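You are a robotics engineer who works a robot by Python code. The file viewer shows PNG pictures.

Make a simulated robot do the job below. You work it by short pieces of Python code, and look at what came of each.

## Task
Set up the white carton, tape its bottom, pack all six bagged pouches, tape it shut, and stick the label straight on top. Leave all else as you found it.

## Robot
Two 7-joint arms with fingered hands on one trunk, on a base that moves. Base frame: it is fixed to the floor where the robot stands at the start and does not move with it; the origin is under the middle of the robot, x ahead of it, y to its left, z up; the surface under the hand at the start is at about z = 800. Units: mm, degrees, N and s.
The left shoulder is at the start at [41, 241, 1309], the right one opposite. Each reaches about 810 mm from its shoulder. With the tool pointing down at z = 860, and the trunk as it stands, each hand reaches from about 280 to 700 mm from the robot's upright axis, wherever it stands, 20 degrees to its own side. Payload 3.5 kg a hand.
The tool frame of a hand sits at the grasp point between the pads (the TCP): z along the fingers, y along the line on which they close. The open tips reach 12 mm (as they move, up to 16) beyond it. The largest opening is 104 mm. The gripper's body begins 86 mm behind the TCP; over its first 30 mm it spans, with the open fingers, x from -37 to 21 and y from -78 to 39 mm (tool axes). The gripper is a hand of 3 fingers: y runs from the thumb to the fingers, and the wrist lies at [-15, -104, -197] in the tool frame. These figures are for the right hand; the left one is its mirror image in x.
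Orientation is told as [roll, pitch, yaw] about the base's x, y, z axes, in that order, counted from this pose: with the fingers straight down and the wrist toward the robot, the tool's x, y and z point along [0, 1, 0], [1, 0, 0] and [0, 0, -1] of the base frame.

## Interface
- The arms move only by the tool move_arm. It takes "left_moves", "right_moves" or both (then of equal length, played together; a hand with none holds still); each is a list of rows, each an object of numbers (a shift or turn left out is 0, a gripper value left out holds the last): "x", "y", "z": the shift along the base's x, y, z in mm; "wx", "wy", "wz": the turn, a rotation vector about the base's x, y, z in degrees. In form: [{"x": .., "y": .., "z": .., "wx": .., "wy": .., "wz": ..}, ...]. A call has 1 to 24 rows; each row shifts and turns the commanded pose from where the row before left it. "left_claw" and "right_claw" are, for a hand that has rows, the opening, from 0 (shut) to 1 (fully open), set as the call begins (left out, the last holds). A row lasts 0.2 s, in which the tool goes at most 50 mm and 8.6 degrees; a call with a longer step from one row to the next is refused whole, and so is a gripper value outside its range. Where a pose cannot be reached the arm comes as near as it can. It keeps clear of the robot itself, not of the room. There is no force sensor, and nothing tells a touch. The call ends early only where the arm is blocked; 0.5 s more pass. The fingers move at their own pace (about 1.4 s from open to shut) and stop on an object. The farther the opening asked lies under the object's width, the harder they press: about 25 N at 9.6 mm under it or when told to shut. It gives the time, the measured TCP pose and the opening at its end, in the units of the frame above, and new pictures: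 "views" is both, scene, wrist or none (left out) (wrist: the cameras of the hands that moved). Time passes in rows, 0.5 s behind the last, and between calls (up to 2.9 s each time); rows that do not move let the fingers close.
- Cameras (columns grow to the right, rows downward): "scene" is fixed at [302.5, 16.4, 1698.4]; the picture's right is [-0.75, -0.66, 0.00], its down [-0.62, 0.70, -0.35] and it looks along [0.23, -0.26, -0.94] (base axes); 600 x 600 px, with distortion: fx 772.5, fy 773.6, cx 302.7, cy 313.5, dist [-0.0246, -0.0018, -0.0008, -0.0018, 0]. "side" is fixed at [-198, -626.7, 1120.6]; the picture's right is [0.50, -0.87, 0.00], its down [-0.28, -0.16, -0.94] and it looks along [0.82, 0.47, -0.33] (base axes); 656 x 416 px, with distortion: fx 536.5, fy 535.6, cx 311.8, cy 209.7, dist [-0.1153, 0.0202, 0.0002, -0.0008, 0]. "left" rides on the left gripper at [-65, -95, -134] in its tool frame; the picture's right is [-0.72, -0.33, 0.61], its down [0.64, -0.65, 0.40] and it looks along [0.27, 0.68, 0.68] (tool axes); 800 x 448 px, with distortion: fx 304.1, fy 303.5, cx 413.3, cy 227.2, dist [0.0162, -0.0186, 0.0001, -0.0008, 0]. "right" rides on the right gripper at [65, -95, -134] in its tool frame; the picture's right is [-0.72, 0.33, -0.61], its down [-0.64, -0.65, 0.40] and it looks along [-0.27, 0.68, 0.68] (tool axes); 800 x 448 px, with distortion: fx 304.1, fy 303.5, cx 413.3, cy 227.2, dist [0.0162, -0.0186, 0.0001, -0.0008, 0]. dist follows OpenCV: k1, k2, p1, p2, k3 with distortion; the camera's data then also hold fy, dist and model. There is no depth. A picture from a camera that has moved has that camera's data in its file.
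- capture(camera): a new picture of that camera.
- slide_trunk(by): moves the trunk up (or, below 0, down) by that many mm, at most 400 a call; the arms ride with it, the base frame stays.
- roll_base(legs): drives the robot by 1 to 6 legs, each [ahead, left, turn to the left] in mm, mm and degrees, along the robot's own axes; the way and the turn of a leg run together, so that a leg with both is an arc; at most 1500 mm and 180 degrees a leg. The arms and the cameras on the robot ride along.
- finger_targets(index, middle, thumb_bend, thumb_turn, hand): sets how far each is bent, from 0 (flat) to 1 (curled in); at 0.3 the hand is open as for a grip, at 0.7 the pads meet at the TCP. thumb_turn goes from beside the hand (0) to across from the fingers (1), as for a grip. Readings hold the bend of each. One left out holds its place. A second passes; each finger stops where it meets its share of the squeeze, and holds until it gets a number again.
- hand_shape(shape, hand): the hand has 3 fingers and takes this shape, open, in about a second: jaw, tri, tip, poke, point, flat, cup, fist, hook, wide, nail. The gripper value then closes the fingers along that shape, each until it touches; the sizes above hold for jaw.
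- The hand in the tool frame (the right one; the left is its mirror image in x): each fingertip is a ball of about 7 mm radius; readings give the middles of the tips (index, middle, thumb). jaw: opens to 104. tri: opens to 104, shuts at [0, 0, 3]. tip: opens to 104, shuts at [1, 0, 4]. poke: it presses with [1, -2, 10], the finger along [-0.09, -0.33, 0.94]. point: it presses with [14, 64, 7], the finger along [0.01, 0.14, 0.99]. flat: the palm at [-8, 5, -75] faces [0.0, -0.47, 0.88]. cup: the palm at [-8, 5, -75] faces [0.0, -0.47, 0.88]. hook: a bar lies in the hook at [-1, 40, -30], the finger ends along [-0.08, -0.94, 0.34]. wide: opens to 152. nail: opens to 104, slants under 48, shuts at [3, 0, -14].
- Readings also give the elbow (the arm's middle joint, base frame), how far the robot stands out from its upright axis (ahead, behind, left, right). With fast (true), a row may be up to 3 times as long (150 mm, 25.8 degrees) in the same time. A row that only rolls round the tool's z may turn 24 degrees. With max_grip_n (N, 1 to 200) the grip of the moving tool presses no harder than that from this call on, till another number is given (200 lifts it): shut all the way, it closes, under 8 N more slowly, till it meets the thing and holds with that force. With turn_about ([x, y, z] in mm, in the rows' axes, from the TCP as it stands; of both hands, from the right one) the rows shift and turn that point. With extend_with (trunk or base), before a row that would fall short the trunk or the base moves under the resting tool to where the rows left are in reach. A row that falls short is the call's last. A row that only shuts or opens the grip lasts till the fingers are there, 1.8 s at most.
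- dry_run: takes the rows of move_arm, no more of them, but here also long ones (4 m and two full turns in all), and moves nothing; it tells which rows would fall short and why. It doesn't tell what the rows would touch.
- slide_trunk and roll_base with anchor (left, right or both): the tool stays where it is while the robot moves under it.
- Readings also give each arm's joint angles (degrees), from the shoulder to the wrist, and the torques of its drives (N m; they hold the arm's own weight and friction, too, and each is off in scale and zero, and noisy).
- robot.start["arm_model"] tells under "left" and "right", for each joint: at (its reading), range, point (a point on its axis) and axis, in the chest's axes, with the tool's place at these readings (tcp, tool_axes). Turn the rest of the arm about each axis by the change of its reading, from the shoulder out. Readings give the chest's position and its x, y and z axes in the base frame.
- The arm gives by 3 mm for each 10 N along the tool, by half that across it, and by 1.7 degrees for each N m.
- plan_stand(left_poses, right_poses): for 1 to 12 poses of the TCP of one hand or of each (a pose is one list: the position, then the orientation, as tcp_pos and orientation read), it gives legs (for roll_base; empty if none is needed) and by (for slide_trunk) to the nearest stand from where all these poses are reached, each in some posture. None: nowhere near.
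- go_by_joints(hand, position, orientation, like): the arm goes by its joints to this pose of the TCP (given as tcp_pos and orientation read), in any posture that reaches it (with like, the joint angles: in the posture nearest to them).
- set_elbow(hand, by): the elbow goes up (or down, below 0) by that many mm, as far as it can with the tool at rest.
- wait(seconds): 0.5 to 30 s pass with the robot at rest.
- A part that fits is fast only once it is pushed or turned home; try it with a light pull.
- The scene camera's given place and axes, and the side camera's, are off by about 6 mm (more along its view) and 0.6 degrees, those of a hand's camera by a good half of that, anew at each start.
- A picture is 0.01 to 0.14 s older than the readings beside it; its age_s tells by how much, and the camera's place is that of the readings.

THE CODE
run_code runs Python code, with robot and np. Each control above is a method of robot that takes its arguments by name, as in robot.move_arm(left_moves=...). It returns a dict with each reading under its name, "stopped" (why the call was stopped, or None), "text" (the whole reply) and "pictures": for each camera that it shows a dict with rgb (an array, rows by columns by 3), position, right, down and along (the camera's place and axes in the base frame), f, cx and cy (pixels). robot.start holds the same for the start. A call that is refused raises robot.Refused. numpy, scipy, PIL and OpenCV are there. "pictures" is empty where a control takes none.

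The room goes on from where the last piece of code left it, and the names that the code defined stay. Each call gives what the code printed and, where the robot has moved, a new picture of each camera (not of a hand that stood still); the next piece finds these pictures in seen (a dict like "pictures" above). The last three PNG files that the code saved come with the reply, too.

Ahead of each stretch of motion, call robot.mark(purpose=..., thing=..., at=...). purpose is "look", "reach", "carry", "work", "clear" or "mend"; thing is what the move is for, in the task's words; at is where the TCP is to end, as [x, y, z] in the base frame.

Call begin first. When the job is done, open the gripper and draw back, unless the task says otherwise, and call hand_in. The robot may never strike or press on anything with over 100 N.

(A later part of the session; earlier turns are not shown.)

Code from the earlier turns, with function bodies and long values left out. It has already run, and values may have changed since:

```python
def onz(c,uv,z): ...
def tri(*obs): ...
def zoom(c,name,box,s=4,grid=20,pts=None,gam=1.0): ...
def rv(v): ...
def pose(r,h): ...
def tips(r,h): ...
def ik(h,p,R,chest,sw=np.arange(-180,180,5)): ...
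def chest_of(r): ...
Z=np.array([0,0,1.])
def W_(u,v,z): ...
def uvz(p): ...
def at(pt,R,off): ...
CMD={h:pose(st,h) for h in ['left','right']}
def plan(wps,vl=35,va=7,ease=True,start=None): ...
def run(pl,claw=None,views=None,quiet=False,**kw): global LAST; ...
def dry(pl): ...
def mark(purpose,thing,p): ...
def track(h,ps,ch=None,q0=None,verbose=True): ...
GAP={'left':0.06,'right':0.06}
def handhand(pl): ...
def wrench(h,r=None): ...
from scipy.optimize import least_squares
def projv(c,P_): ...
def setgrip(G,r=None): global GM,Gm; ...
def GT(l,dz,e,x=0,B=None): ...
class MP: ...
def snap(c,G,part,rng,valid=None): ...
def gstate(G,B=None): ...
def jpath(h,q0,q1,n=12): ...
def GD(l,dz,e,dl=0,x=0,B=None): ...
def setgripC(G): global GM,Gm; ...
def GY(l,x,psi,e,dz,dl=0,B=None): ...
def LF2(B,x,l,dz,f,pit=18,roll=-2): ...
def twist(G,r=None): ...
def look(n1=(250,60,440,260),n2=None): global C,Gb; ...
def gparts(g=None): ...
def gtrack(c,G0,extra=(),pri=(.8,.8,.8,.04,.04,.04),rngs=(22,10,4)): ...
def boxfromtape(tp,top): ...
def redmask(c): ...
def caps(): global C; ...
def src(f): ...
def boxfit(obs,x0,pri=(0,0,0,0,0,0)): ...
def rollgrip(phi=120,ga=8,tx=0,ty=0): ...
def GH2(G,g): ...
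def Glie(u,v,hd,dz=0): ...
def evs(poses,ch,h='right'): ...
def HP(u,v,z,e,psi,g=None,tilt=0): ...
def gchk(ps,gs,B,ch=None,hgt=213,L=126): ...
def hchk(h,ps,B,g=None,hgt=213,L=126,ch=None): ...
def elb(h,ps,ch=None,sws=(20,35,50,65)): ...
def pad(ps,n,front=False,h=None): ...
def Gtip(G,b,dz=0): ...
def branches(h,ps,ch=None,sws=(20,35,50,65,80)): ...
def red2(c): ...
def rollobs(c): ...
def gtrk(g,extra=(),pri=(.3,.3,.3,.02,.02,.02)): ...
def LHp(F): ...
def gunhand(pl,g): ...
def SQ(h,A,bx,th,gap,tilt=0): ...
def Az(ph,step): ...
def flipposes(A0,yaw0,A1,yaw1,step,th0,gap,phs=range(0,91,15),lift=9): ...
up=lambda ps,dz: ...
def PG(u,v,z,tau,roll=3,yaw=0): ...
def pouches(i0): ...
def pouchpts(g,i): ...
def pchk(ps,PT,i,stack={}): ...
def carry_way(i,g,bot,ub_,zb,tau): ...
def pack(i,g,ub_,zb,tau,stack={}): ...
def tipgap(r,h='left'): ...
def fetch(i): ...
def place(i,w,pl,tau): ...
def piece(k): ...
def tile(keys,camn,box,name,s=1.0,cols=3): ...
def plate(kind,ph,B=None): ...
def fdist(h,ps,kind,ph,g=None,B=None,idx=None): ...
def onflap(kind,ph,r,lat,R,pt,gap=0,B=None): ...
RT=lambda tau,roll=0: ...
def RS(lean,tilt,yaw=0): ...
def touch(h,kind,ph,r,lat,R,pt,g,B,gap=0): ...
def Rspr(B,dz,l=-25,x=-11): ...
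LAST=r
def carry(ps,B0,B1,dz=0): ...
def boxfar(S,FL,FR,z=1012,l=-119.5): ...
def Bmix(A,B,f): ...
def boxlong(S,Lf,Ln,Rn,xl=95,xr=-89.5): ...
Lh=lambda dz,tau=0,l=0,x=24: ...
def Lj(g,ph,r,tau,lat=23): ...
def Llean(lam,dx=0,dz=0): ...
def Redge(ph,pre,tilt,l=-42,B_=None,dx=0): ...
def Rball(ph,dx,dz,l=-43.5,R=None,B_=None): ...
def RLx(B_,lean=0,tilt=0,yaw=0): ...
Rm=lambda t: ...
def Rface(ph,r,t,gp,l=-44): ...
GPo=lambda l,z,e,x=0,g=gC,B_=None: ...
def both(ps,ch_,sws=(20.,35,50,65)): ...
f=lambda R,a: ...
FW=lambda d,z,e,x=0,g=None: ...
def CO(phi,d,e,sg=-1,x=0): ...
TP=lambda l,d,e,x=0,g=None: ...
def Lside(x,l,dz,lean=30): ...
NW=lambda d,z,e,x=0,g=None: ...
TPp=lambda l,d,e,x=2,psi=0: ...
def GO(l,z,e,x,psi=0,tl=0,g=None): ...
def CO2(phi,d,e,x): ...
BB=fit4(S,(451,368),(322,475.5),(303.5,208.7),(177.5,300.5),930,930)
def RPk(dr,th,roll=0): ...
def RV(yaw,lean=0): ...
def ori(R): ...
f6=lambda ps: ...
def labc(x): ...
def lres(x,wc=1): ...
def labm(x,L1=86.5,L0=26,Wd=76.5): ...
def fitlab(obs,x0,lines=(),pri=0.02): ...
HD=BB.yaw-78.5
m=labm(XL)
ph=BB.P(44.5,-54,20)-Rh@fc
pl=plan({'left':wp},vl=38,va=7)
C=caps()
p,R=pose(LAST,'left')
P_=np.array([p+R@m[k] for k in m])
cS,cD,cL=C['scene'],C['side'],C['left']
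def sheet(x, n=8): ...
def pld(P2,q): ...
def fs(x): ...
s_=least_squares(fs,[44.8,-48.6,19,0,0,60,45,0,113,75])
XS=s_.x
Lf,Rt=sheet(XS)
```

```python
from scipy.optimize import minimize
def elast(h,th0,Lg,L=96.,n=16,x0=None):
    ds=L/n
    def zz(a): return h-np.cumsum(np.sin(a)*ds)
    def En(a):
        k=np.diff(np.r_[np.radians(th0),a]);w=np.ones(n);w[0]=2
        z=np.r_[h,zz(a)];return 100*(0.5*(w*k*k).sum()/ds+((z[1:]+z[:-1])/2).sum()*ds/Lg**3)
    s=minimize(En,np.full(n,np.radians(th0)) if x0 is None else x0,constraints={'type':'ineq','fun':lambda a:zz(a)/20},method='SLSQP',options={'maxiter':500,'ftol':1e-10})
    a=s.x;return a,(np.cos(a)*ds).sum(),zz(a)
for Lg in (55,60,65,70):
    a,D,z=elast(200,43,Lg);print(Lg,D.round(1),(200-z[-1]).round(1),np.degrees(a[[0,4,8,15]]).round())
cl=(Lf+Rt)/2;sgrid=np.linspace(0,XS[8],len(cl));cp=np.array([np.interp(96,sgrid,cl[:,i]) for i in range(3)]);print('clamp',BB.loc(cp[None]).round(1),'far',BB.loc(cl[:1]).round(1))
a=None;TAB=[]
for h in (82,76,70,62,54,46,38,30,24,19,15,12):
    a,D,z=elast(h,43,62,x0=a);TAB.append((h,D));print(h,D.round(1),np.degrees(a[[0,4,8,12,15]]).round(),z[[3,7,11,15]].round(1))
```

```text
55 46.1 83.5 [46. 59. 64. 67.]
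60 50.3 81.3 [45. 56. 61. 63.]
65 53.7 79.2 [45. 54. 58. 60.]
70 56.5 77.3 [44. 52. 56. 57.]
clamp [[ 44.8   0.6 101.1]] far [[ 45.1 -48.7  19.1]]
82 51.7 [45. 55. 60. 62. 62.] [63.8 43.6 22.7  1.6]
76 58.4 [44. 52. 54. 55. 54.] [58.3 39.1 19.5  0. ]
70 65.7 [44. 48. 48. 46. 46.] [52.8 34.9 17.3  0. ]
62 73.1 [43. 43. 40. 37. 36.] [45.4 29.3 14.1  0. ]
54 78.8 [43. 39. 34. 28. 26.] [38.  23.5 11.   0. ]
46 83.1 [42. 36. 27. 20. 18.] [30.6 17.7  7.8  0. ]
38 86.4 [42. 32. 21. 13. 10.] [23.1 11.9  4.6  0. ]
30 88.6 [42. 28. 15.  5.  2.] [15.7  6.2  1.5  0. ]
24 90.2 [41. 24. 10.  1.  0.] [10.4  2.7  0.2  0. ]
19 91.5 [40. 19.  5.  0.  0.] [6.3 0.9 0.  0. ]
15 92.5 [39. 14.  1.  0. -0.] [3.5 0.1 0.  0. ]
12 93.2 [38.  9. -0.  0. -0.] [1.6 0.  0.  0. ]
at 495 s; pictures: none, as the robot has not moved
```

```python
a=None;TAB=[]
for h in (81,76,70,62,54,46,38,30,24,19,15,12):
    a,D,z=elast(h,43,59,x0=a);TAB.append((h,D))
TAB=np.array(TAB);print(TAB.round(1).tolist())
pC,RC_=CMD['left'];offc=RC_.T@(cp-pC);print(offc.round(1))
RL_=rv(BB.y*-0.5)@rv(Z*-1.4)@RC_
def lay(h,x=44.0,l0=-57.4,ex=0.7):
    D=np.interp(h,TAB[::-1,0],TAB[::-1,1]) if h<=81 else TAB[0,1]-1
    return at(BB.P(x,l0+D+ex,h),RL_,offc)
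print([BB.loc(lay(h)[0][None]).round(1).tolist() for h in (86,81,62,46,17)])
GAP['right']=0.5
pR,RR=CMD['right'];print(uvz(pR),RR.round(2),LAST['right_joint angles'])
for yw in (55,70,80,90+HD):
    pin=at(BB.P(44,-44,4),RV(yw),(0,0,10))
    qs=ik('right',*pin,chest_of(LAST),np.arange(-20,131,10));print(yw,[(int(s[0]),s[1].round().astype(int).tolist(),int(s[2])) for s in qs if s[2]>8 and s[1][5]<0][::2])
```

```text
[[81.0, 50.8], [76.0, 58.4], [70.0, 65.7], [62.0, 73.1], [54.0, 78.7], [46.0, 83.1], [38.0, 86.3], [30.0, 88.5], [24.0, 90.1], [19.0, 91.5], [15.0, 92.5], [12.0, 93.2]]
[3.7 1.3 6.2]
[[[40.4, -1.4, 89.2]], [[40.4, -0.4, 84.2]], [[40.4, 21.9, 65.2]], [[40.4, 31.9, 49.2]], [[40.4, 40.8, 20.2]]]
[ 637.22 -460.16  907.6 ] [[ 0.96  0.08  0.26]
 [ 0.1  -0.99 -0.07]
 [ 0.25  0.09 -0.96]] [88.5, 46.7, -85.6, 80.2, 38.8, -90.1, 118.8]
55 [(10, [57, -9, -18, 86, 24, -98, -18], 13), (30, [62, 2, -33, 86, 39, -91, -6], 24), (50, [71, 12, -49, 86, 53, -81, 4], 34), (70, [82, 19, -67, 86, 65, -69, 12], 42), (90, [96, 22, -87, 86, 76, -55, 17], 45), (110, [110, 21, -108, 86, 89, -41, 20], 39), (130, [122, 15, -126, 86, 106, -27, 16], 20)]
70 [(0, [59, -15, -9, 79, 25, -103, -37], 8), (20, [62, -3, -24, 79, 42, -95, -26], 19), (40, [69, 8, -40, 79, 57, -85, -18], 29), (60, [78, 16, -58, 79, 71, -74, -12], 38), (80, [90, 20, -77, 79, 85, -61, -9], 43), (100, [103, 21, -98, 79, 100, -47, -9], 43), (120, [116, 17, -118, 79, 120, -35, -16], 29)]
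80 [(0, [62, -14, -7, 73, 30, -104, -46], 8), (20, [65, -3, -23, 73, 47, -97, -37], 18), (40, [71, 7, -40, 73, 63, -86, -30], 28), (60, [80, 14, -58, 73, 78, -75, -25], 37), (80, [91, 19, -78, 73, 94, -62, -24], 41), (100, [103, 19, -98, 73, 111, -50, -28], 42), (120, [114, 16, -118, 73, 134, -40, -37], 29)]
92.74916471415125 [(0, [66, -14, -6, 64, 34, -107, -58], 8), (20, [69, -4, -23, 64, 53, -99, -50], 16), (40, [74, 5, -40, 64, 70, -89, -45], 25), (60, [82, 11, -58, 64, 86, -79, -43], 34), (80, [92, 15, -78, 64, 103, -68, -44], 38), (100, [102, 16, -98, 64, 122, -58, -48], 38), (120, [112, 12, -118, 64, 145, -50, -58], 19)]
at 495 s; pictures: none, as the robot has not moved
```

```python
RP=RV(90+HD)
wait_=(BB.P(-50,-52,72),RP)
wr=[(W_(622,-432,972),RV(-45)),(W_(590,-330,1012),RV(5)),(W_(560,-220,1014),RV(55)),wait_]
plr=plan({'right':wr},vl=35,va=8.2)
pll=plan({'left':[lay(88),lay(81),lay(76),lay(70),lay(62),lay(54),lay(45)]},vl=6,va=2)
nr,nl=len(plr['right']),len(pll['left']);print(nr,nl)
pl={'right':plr['right'],'left':[CMD['left']]*(nr-nl)+pll['left']}
track('right',pl['right']);track('left',pl['left'][-nl:])
hchk('right',pl['right'],BB,0.5,hgt=129,L=122);hchk('left',pl['left'][-nl:],BB,0.0,hgt=129,L=122)
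handhand(pl)
print([BB.loc((p+R@offc)[None])[0].round(1).tolist() for p,R in pll['left']])
dry(pl)
```

```text
22 13
right [(85, 24, 5), (85, 24, 8), (85, 25, 8), (85, 25, 8), (85, 27, 6), (85, 30, 5), (85, 33, 5), (85, 35, 5), (85, 38, 5), (85, 41, 6), (85, 45, 6), (85, 46, 7), (85, 46, 7), (85, 47, 8), (85, 49, 8), (85, 51, 9), (85, 53, 9), (85, 52, 9), (85, 50, 9), (85, 47, 9), (85, 44, 9), (85, 42, 4)] [101.  28. -83.  69. 116. -72. -50.]
left [(70, 13, 1), (70, 15, 1), (70, 16, 1), (70, 17, 0), (70, 16, 0), (70, 16, 0), (70, 15, 0), (70, 14, 0), (70, 14, 0), (70, 14, 0), (70, 14, 0), (70, 14, 0), (70, 14, 0)] [  64.   17.  -85.  126.  -28. -101.   76.]
right box [181, 187, 193, 197, 199, 202, 199, 188, 177, 165, 146, 128, 110, 95, 83, 76, 73, 71, 69, 66, 61, 60] body 289 table 101 board 129
left box [84, 79, 74, 67, 64, 60, 57, 53, 48, 43, 38, 33, 30] body 49 table 159 board 257
hand-hand [235, 240, 245, 247, 235, 221, 209, 198, 188, 180, 176, 174, 174, 172, 164, 143, 124, 107, 91, 77, 65, 60]
[[44.6, -1.9, 98.7], [44.2, -5.6, 93.6], [44.0, -6.9, 88.2], [44.0, -6.2, 82.1], [44.0, -2.7, 78.3], [44.0, 2.9, 75.1], [44.0, 7.5, 71.3], [44.0, 11.8, 67.2], [44.0, 15.8, 62.7], [44.0, 19.4, 58.0], [44.0, 22.7, 53.0], [44.0, 25.5, 47.7], [44.0, 26.8, 45.0]]
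every row is in reach
left fingertips at the last pose, as now bent (base frame): [[444.0, -157.0, 976.0], [446.0, -140.0, 977.0], [437.0, -150.0, 969.0]]
right fingertips at the last pose, as now bent (base frame): [[513.0, -172.0, 1013.0], [530.0, -174.0, 1012.0], [495.0, -332.0, 1014.0]]
at 495 s; pictures: scene, side
```

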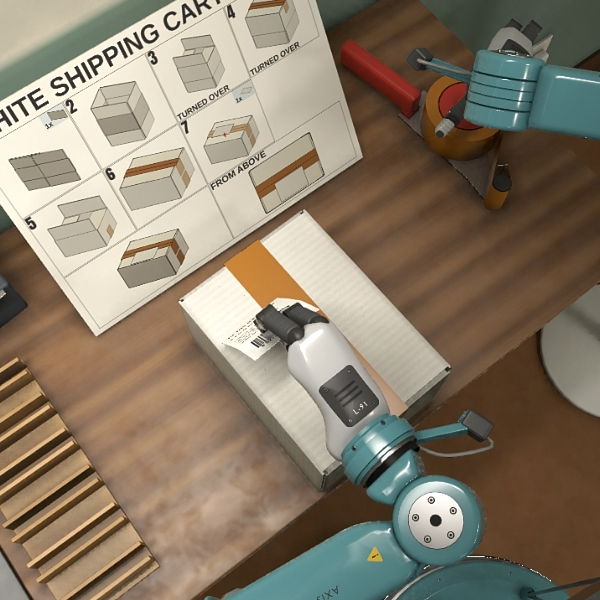

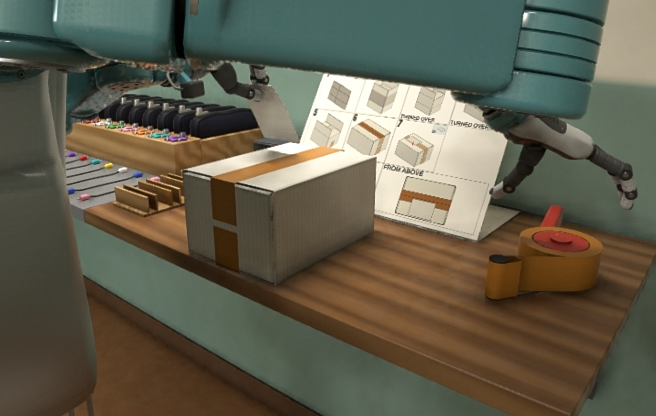

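```python
mark('carry','label',pl['left'][-1][0])
r=run(pl,claw={'right':0.25})
GAP['right']=0.37
C=caps()
tg=np.array([BB.P(44+sx*37.8,sl*57.4,0) for sx in (-1,1) for sl in (-1,1)])
zoom(C['scene'],'a.png',(190,260,370,410),7,10,pts=tg,gam=1.6)
zoom(C['side'],'b.png',(190,70,380,200),6,20,pts=tg)
zoom(C['right'],'c.png',(200,100,640,448),3,20)
print(LAST['right_fingertips'],LAST['right_finger_gap'],LAST['left_fingertips'])
```

```text
right uvz [ 548.51 -145.97 1002.2 ] xyz [ 508.4 -252.4 1002.2] err [ 1.03 -0.57  0.2 ] [-0.08  0.11  0.25] gap 37.1 q [95, 27, -72, 69, 107, -78, -48]
left uvz [459.05 -58.35 974.3 ] xyz [ 438.2 -148.7  974.3] err [ 0.39  0.92 -3.94] [-0.03  0.7   0.12] gap 3.0 q [65, 17, -87, 125, -27, -102, 78]
[[5.7, 26.1, 4.0], [-11.3, 26.0, 3.9], [0.3, -28.5, 3.2]] 37.1 [[-5.8, 4.4, 3.4], [11.0, 6.2, 2.6], [-1.1, -6.2, 1.7]]
at 501 s; pictures: scene, right, left, side, a.png, b.png, c.png
```

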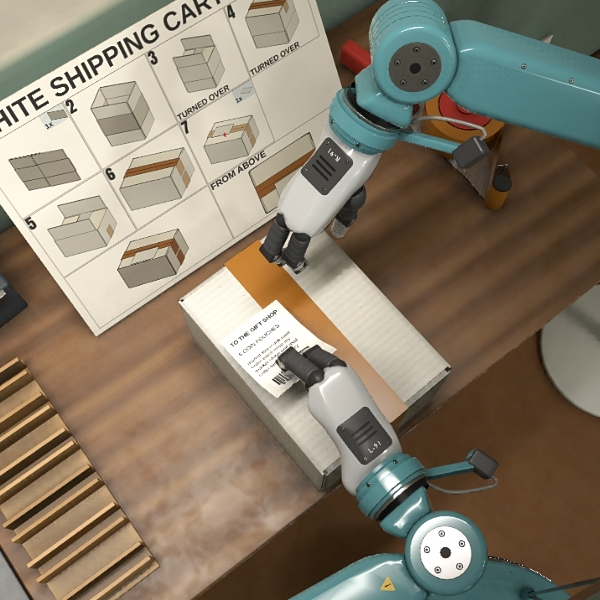

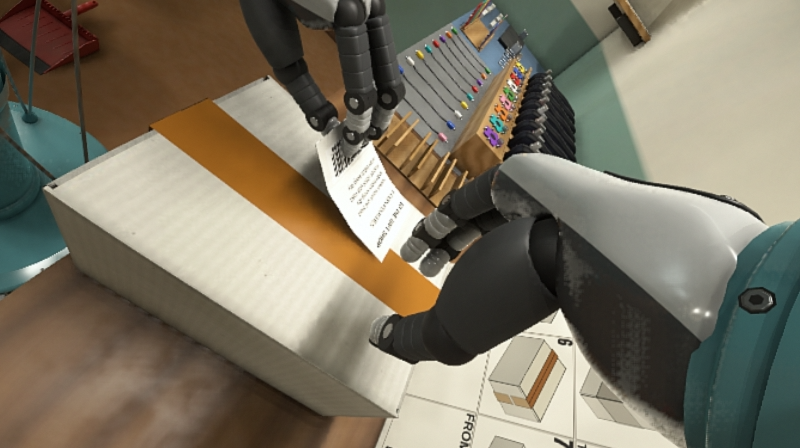

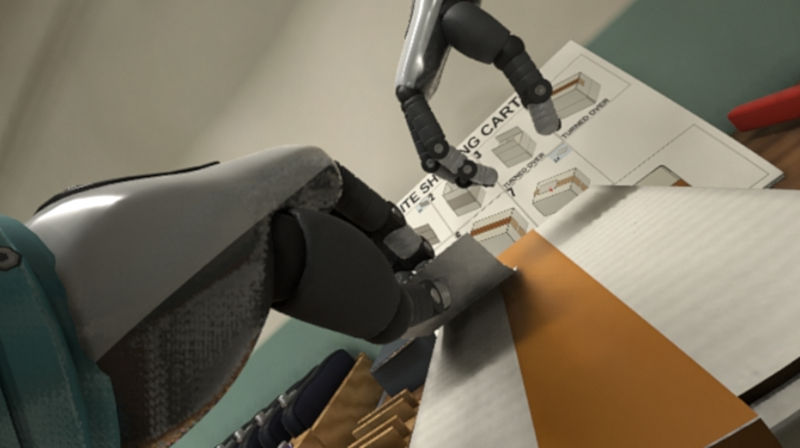

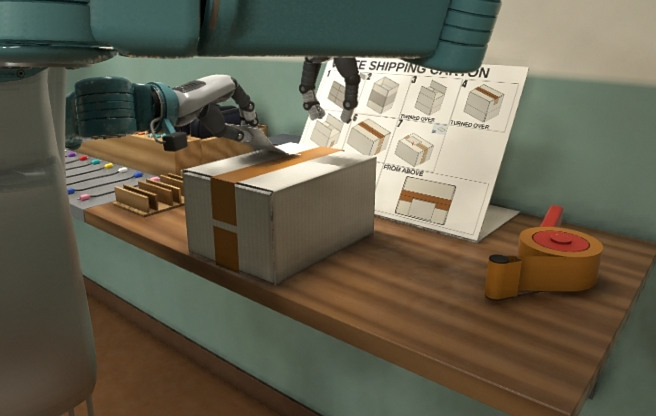

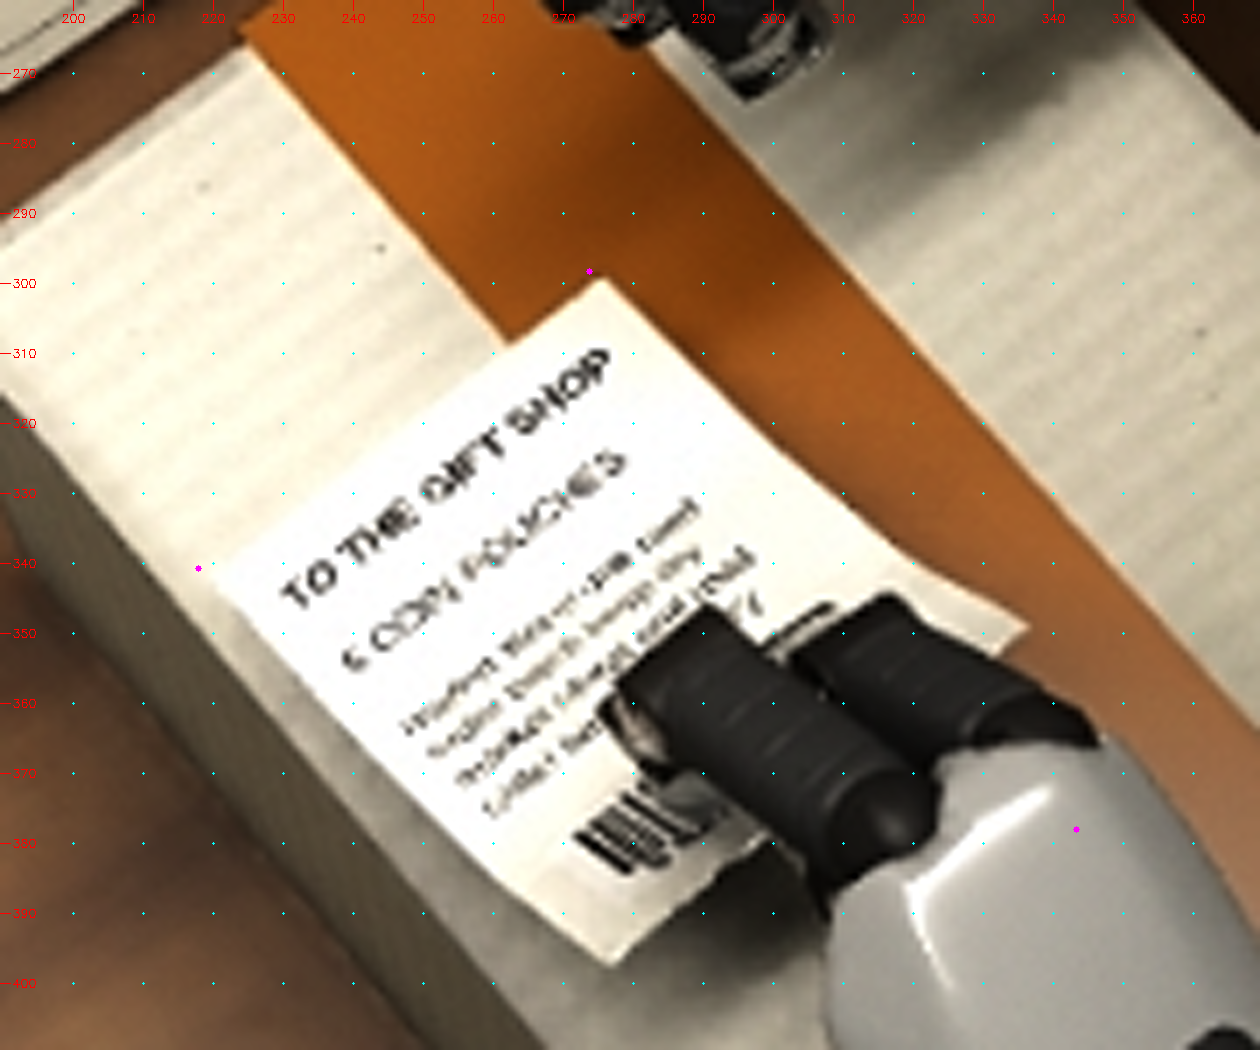

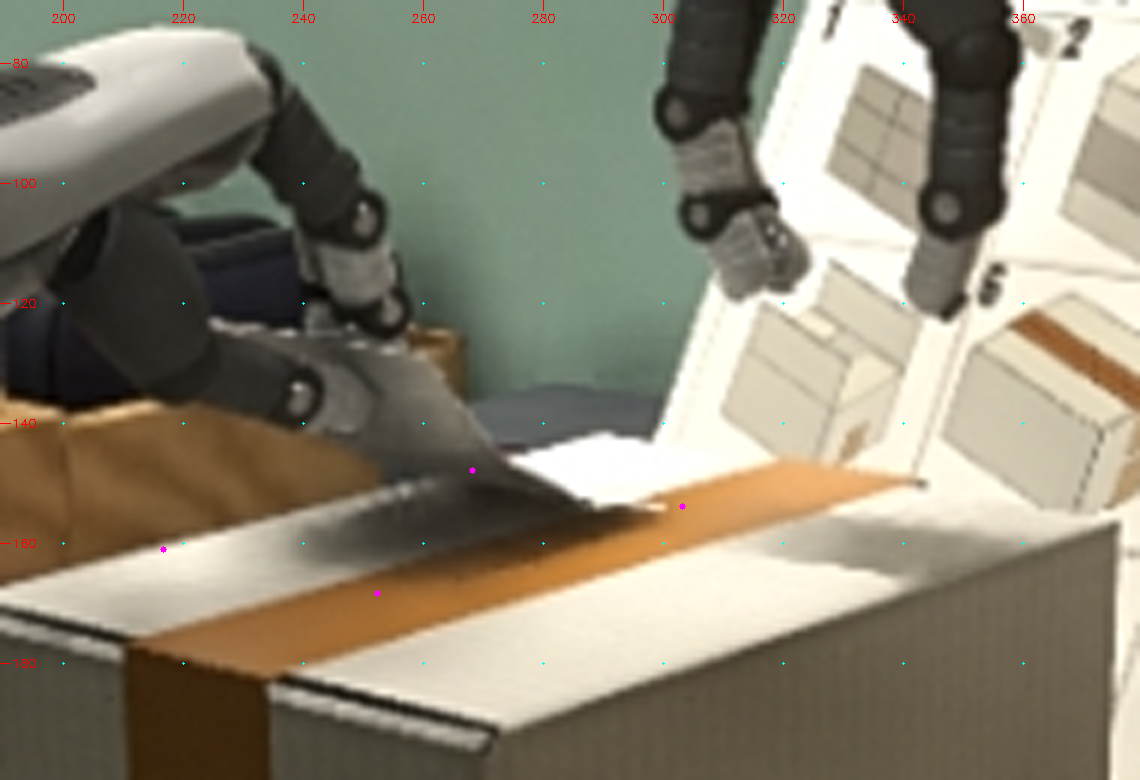

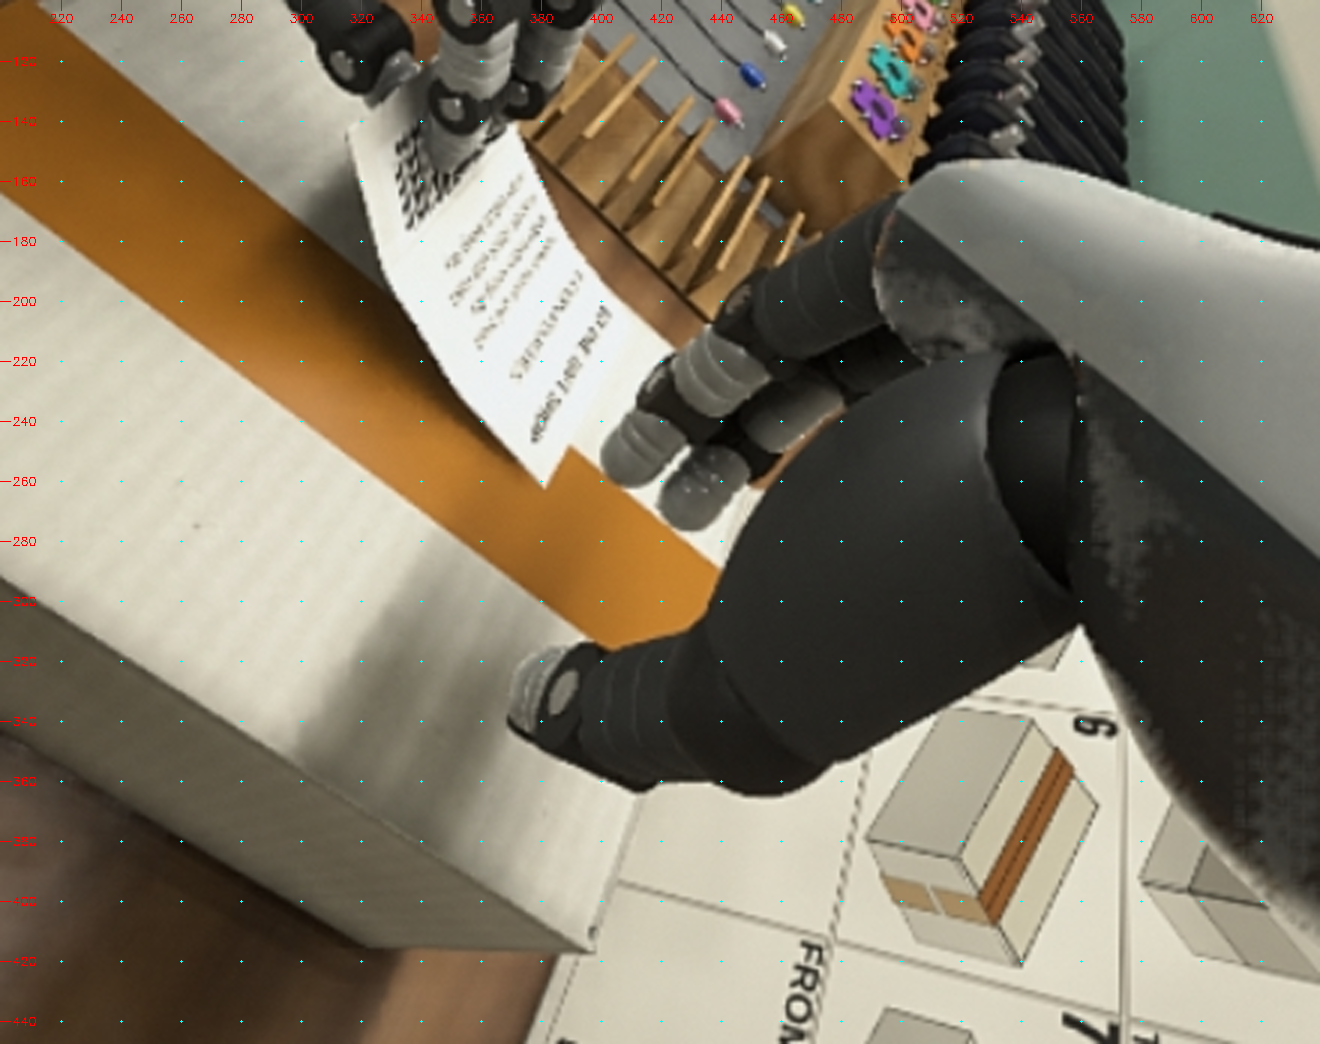

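```python
cS,cD,cL,cR=C['scene'],C['side'],C['left'],C['right']
zoom(cS,'a.png',(205,290,295,380),13,10,gam=6)
FRw=onz(cS,(275.7,298.9),930.6);FLw=onz(cS,(219.8,341.8),930.4)
NRw=tri((cS,(336.8,349)),(cD,(260.5,130)))[0]
print(BB.loc(np.array([FRw,FLw,NRw])).round(1), BB.loc(onz(cS,(276.7,397.8),NRw[2])[None]).round(1))
print(BB.loc(onz(cS,(262.3,309),930.6)[None]).round(1))
print(BB.loc(tips(LAST,'left')).round(1),BB.loc(pose(LAST,'left')[0][None]).round(1))
print(BB.loc(tips(LAST,'right')).round(1))
print('R tips by scene/side', BB.loc(tri((cS,(337,231)),(cD,(345.5,117.5)))[0][None]).round(1))
print('box by right cam',BB.loc(np.array([onz(cR,q,930) for q in [(381,262.3),(149,125.5),(208,99),(397,416.5),(42,186)]])).round(1))
```

```text
[[  5.2 -55.2   0.6]
 [ 81.  -54.9   0.4]
 [  4.1  40.4  53.2]] [[80.3 41.2 53.2]]
[[ 23.5 -55.3   0.6]]
[[35.5 26.7 45.1]
 [52.3 25.6 47.1]
 [40.4 35.1 38.6]] [[41.4 32.1 44.3]]
[[-24.3 -47.3  68.2]
 [-24.4 -64.3  68.2]
 [-78.9 -52.9  69.1]]
R tips by scene/side [[-75.7 -53.3  66. ]]
box by right cam [[   4.5  -53.2    0. ]
 [ -25.4  124.3    0. ]
 [  21.2  123.6    0. ]
 [ -88.5 -117.5    0. ]
 [ -89.   121.4    0. ]]
at 501 s; pictures: a.png
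```

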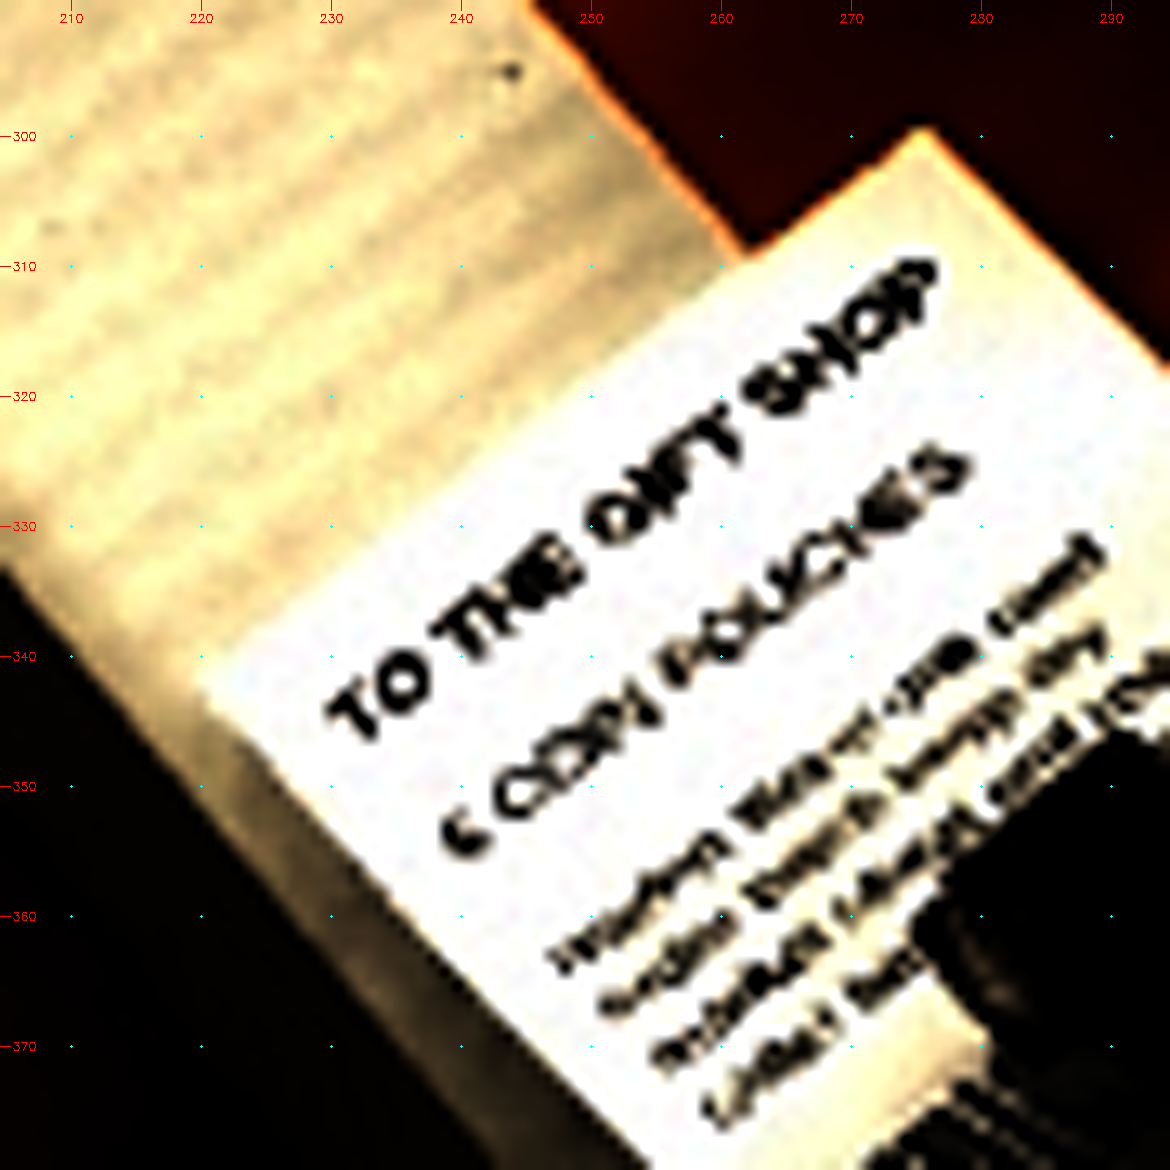

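```python
pll=plan({'left':[lay(38,44.3),lay(30,44.6),lay(24,44.7),lay(19.5,44.7)]},vl=6,va=2)
plr=plan({'right':[(BB.P(15,-44,58),RP),(BB.P(43.5,-39.5,32),RP),(BB.P(43.5,-39.5,17),RP)]},vl=22,va=7)
plr['right']+=[(BB.P(43.5,-39.5,z),RP) for z in (12,8.5,6)]
n=len(plr['right']);print(n,len(pll['left']))
pl={'right':plr['right'],'left':pll['left']+[pll['left'][-1]]*(n-len(pll['left']))}
track('right',pl['right']);track('left',pl['left'])
hchk('right',pl['right'],BB,0.37,hgt=129,L=122);hchk('left',pl['left'],BB,0.0,hgt=129,L=122)
handhand(pl);dry(pl);w0=wrench('right');print(w0)
```

```text
10 6
right [(75, 37, 1), (75, 38, 2), (75, 39, 2), (75, 40, 2), (75, 39, 2), (75, 38, 1), (75, 38, 1), (75, 38, 0), (75, 38, 0), (75, 38, 0)] [ 88.  16. -73.  67.  98. -69. -42.]
left [(70, 13, 1), (70, 13, 0), (70, 14, 0), (70, 14, 0), (70, 14, 0), (70, 14, 0), (70, 14, 0), (70, 14, 0), (70, 14, 0), (70, 14, 0)] [  62.   17.  -89.  124.  -32. -100.   79.]
right box [59, 56, 51, 44, 32, 15, 4, -1, -4, -7] body 291 table 122 board 179
left box [28, 23, 18, 13, 7, 5, 5, 5, 5, 5] body 44 table 134 board 261
hand-hand [57, 53, 52, 51, 51, 52, 53, 52, 53, 53]
every row is in reach
left fingertips at the last pose, as now bent (base frame): [[435.0, -155.0, 950.0], [438.0, -138.0, 952.0], [428.0, -148.0, 943.0]]
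right fingertips at the last pose, as now bent (base frame): [[507.0, -131.0, 932.0], [524.0, -133.0, 932.0], [504.0, -185.0, 933.0]]
(array([ 6.9, -3.8,  0.7]), array([-0.05,  0.07,  0.15]))
at 501 s; pictures: scene, side
```

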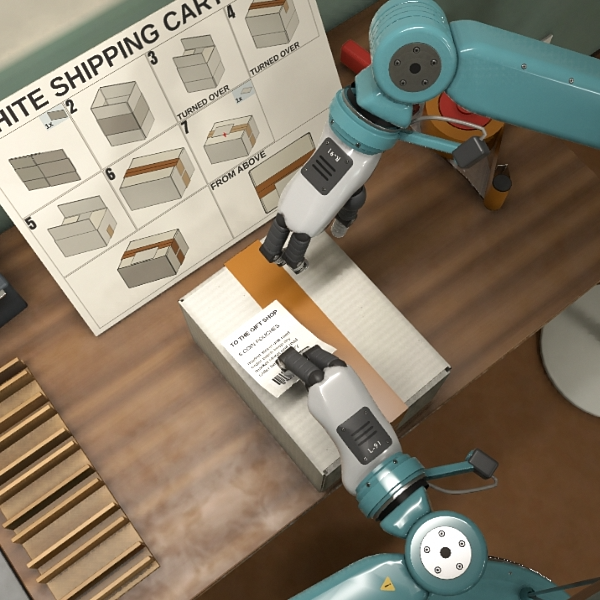

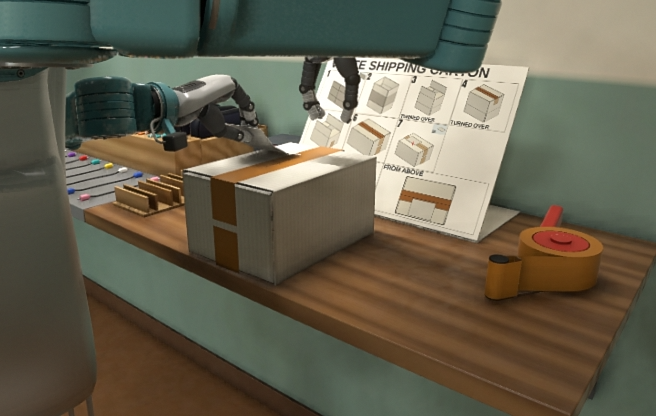

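```python
mark('work','label',pl['right'][-1][0])
r=run(pl)
C=caps()
zoom(C['scene'],'a.png',(190,260,370,430),7,10,pts=tg,gam=1.6)
zoom(C['side'],'b.png',(190,70,380,200),6,20)
zoom(C['right'],'c.png',(200,40,560,400),3,20)
print(wrench('right'),LAST['right_fingertips'],BB.loc(tips(LAST,'right')).round(1),BB.loc(tips(LAST,'left')).round(1))
```

```text
right uvz [530.26 -53.76 942.1 ] xyz [ 508.9 -158.4  942.1] err [-0.34 -0.88  6.1 ] [ 0.18 -0.13  0.25] gap 39.6 q [90, 16, -76, 66, 101, -68, -42]
left uvz [453.52 -60.29 947.3 ] xyz [ 432.4 -149.5  947.3] err [ 2.28 -1.77 -5.44] [-0.03  0.7   0.12] gap 2.7 q [62, 17, -89, 124, -31, -101, 80]
(array([-2.2, -5.8, 20.3]), array([ 0.11, -0.08,  0.15])) [[5.3, 25.2, 4.1], [-11.3, 26.0, 3.9], [0.3, -28.5, 3.2]] [[ 67.8 -33.9   8.1]
 [ 68.6 -50.5   8.3]
 [ 14.1 -39.1   8.8]] [[33.8 32.3 18.1]
 [50.8 32.5 19.7]
 [39.4 39.6 11.8]]
at 503 s; pictures: scene, right, left, side, a.png, b.png, c.png
```

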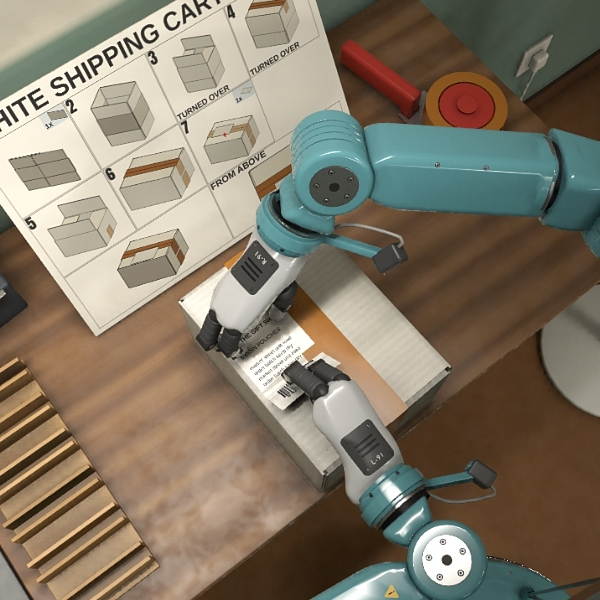

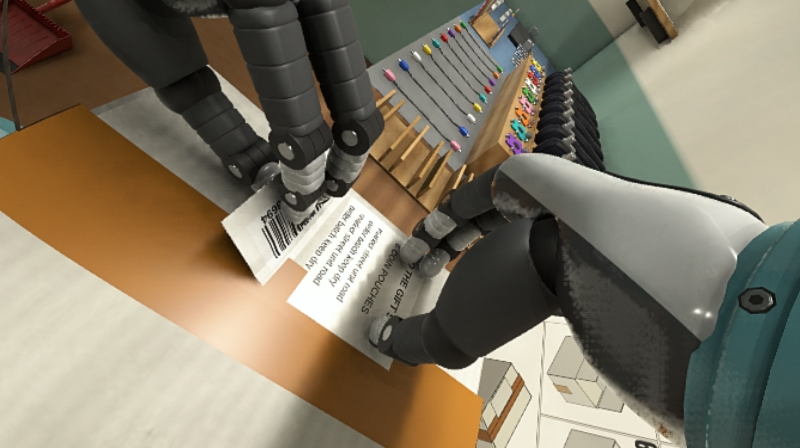

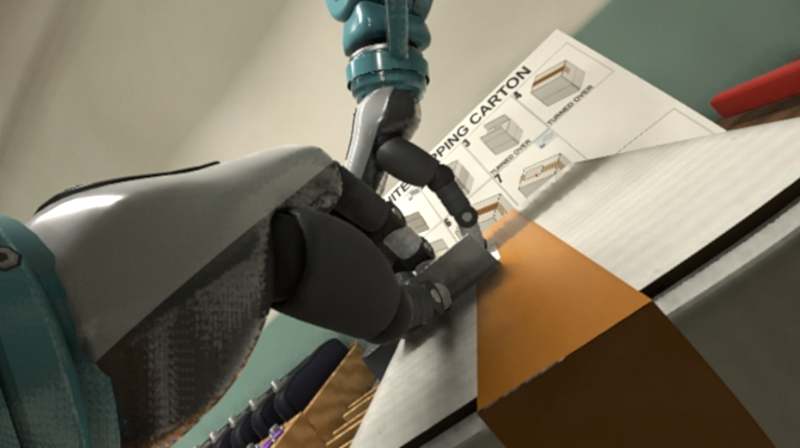

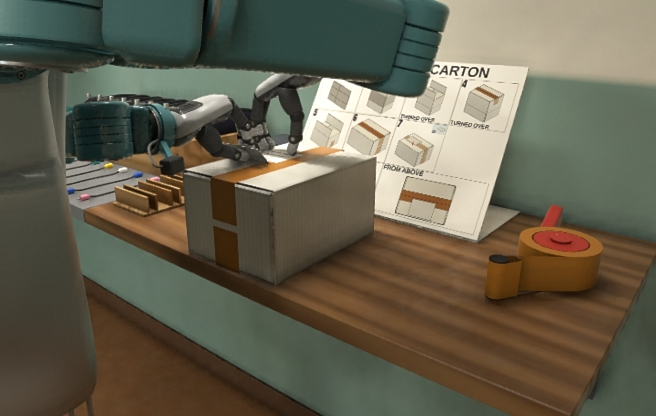

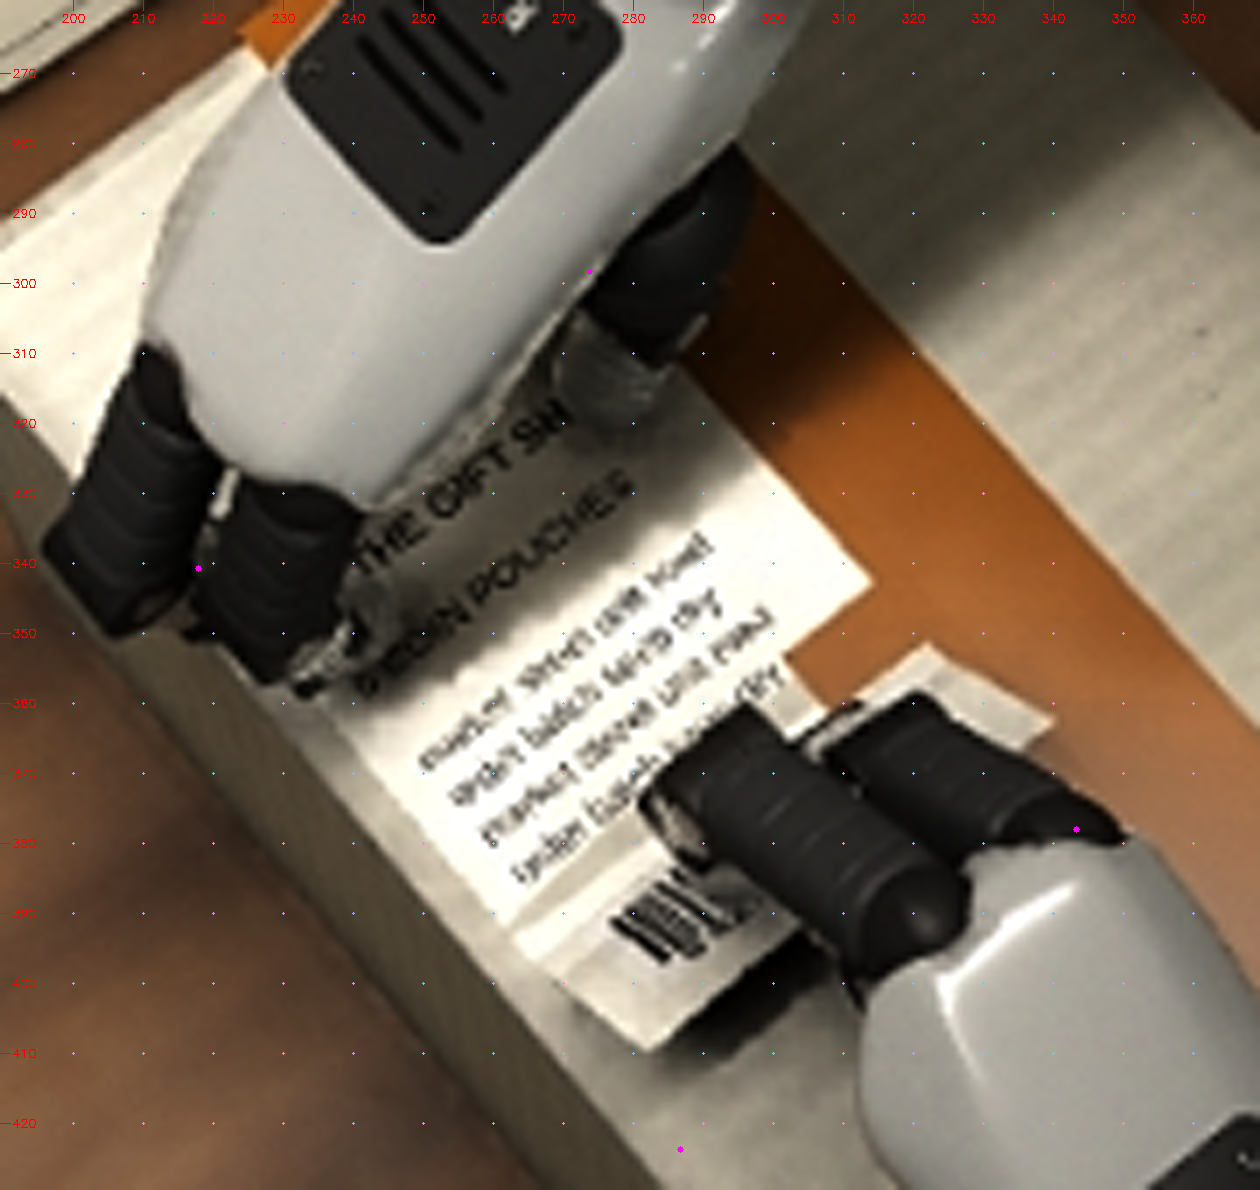

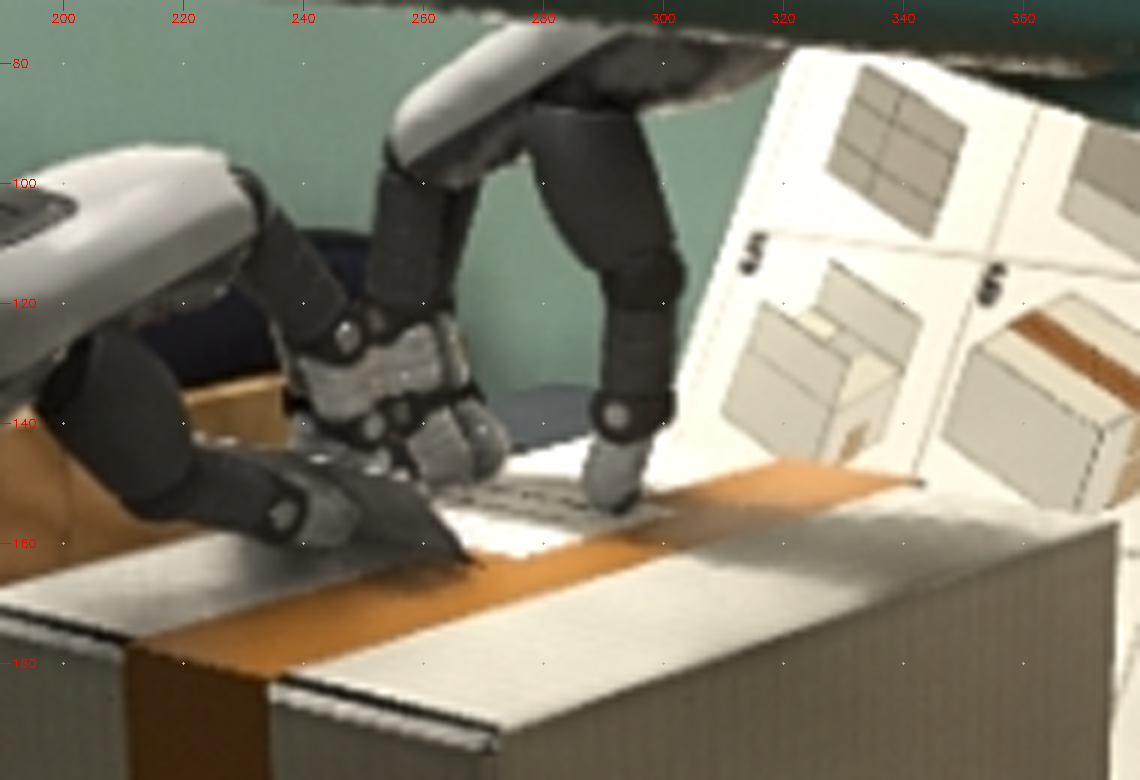

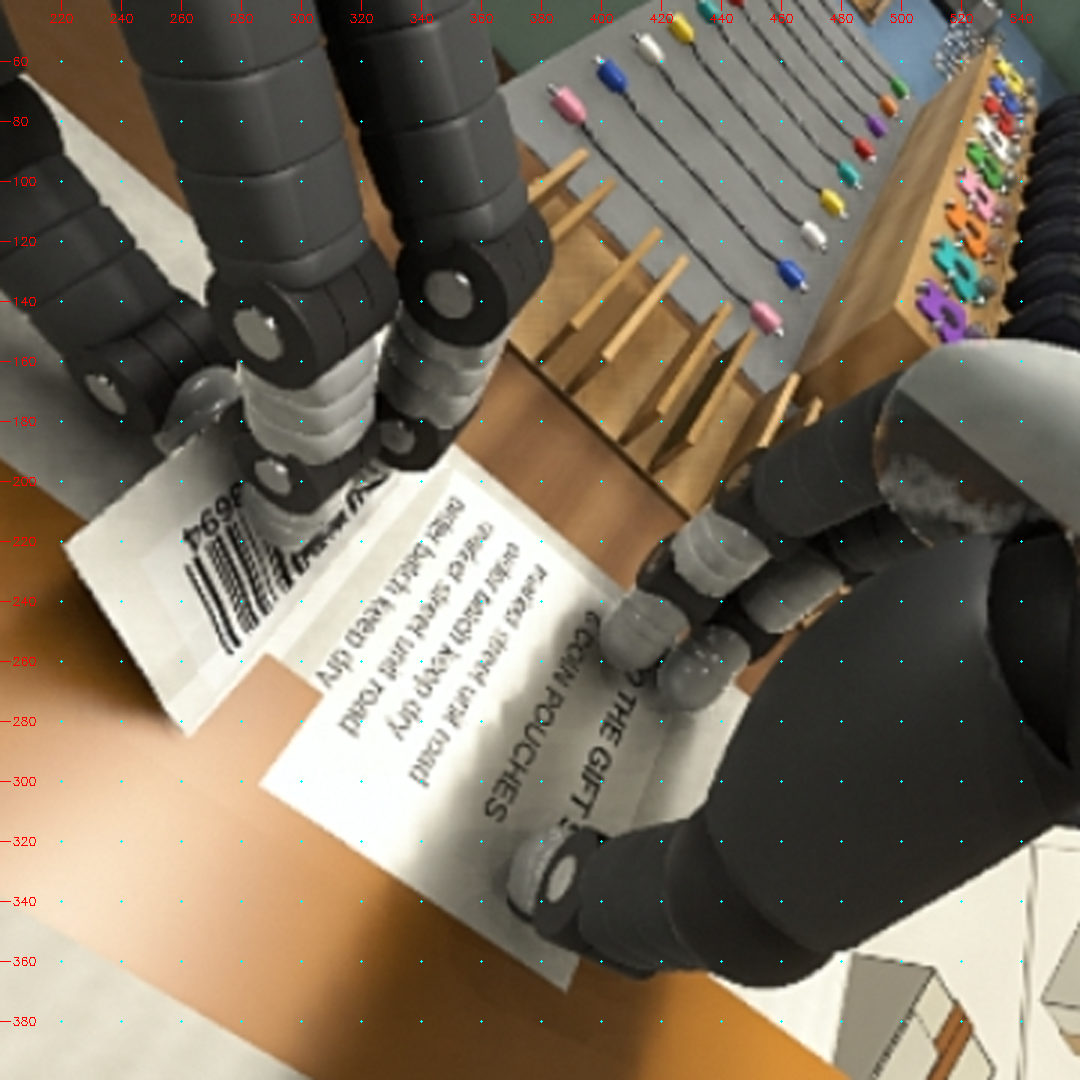

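```python
pC,RC_=CMD['left'];tz=RC_[:,2]
wl=[(pC+Z*2.0,RC_),(pC+Z*3-tz*8,RC_),(pC+Z*3.5-tz*18,RC_),(pC+Z*5-tz*29,RC_)]
pl1={'left':wl}
pl2=plan({'left':[(pC+Z*30-tz*38+BB.x*25,RPk(HD-4,43)),(W_(462,70,1020),RPk(-12,43))]},vl=32,start={'left':wl[-1]})
pl={'left':wl+pl2['left']}
GAP['left']=0.1
track('left',pl['left']);hchk('left',pl['left'],BB,0.1,hgt=129,L=122)
handhand({'left':pl['left'],'right':[CMD['right']]*len(pl['left'])});dry(pl)
print([BB.loc(p[None])[0].round().tolist() for p,R in pl['left']])
```

```text
left [(70, 14, 1), (70, 12, 1), (70, 10, 2), (70, 8, 2), (70, 8, 3), (70, 4, 5), (70, 0, 7), None, None, (80, 1, 31)] [ 67.  56. -74. 142. -11. -66.  80.]
left box [3, 10, 17, 26, 41, 58, 63, 74, 92, 104] body 16 table 132 board 261
hand-hand [50, 54, 60, 63, 67, 69, 69, 66, 69, 76]
left hand would fall short: row 8 (row 8: joint 4 at its end (1 is at the shoulder); short by 16.0 mm and 2.0 degrees; another posture of the arm reaches the last pose; with extend_with the robot looks for a place from which the rows are in reach)
left fingertips at the last pose, as now bent (base frame): [[470.0, -32.0, 1017.0], [476.0, -16.0, 1018.0], [465.0, -23.0, 1010.0]]
[[41.0, 40.0, 25.0], [41.0, 46.0, 31.0], [41.0, 53.0, 39.0], [41.0, 61.0, 48.0], [50.0, 65.0, 62.0], [70.0, 68.0, 80.0], [94.0, 65.0, 85.0], [122.0, 54.0, 88.0], [153.0, 35.0, 90.0], [169.0, 23.0, 90.0]]
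at 503 s; pictures: scene, side
```

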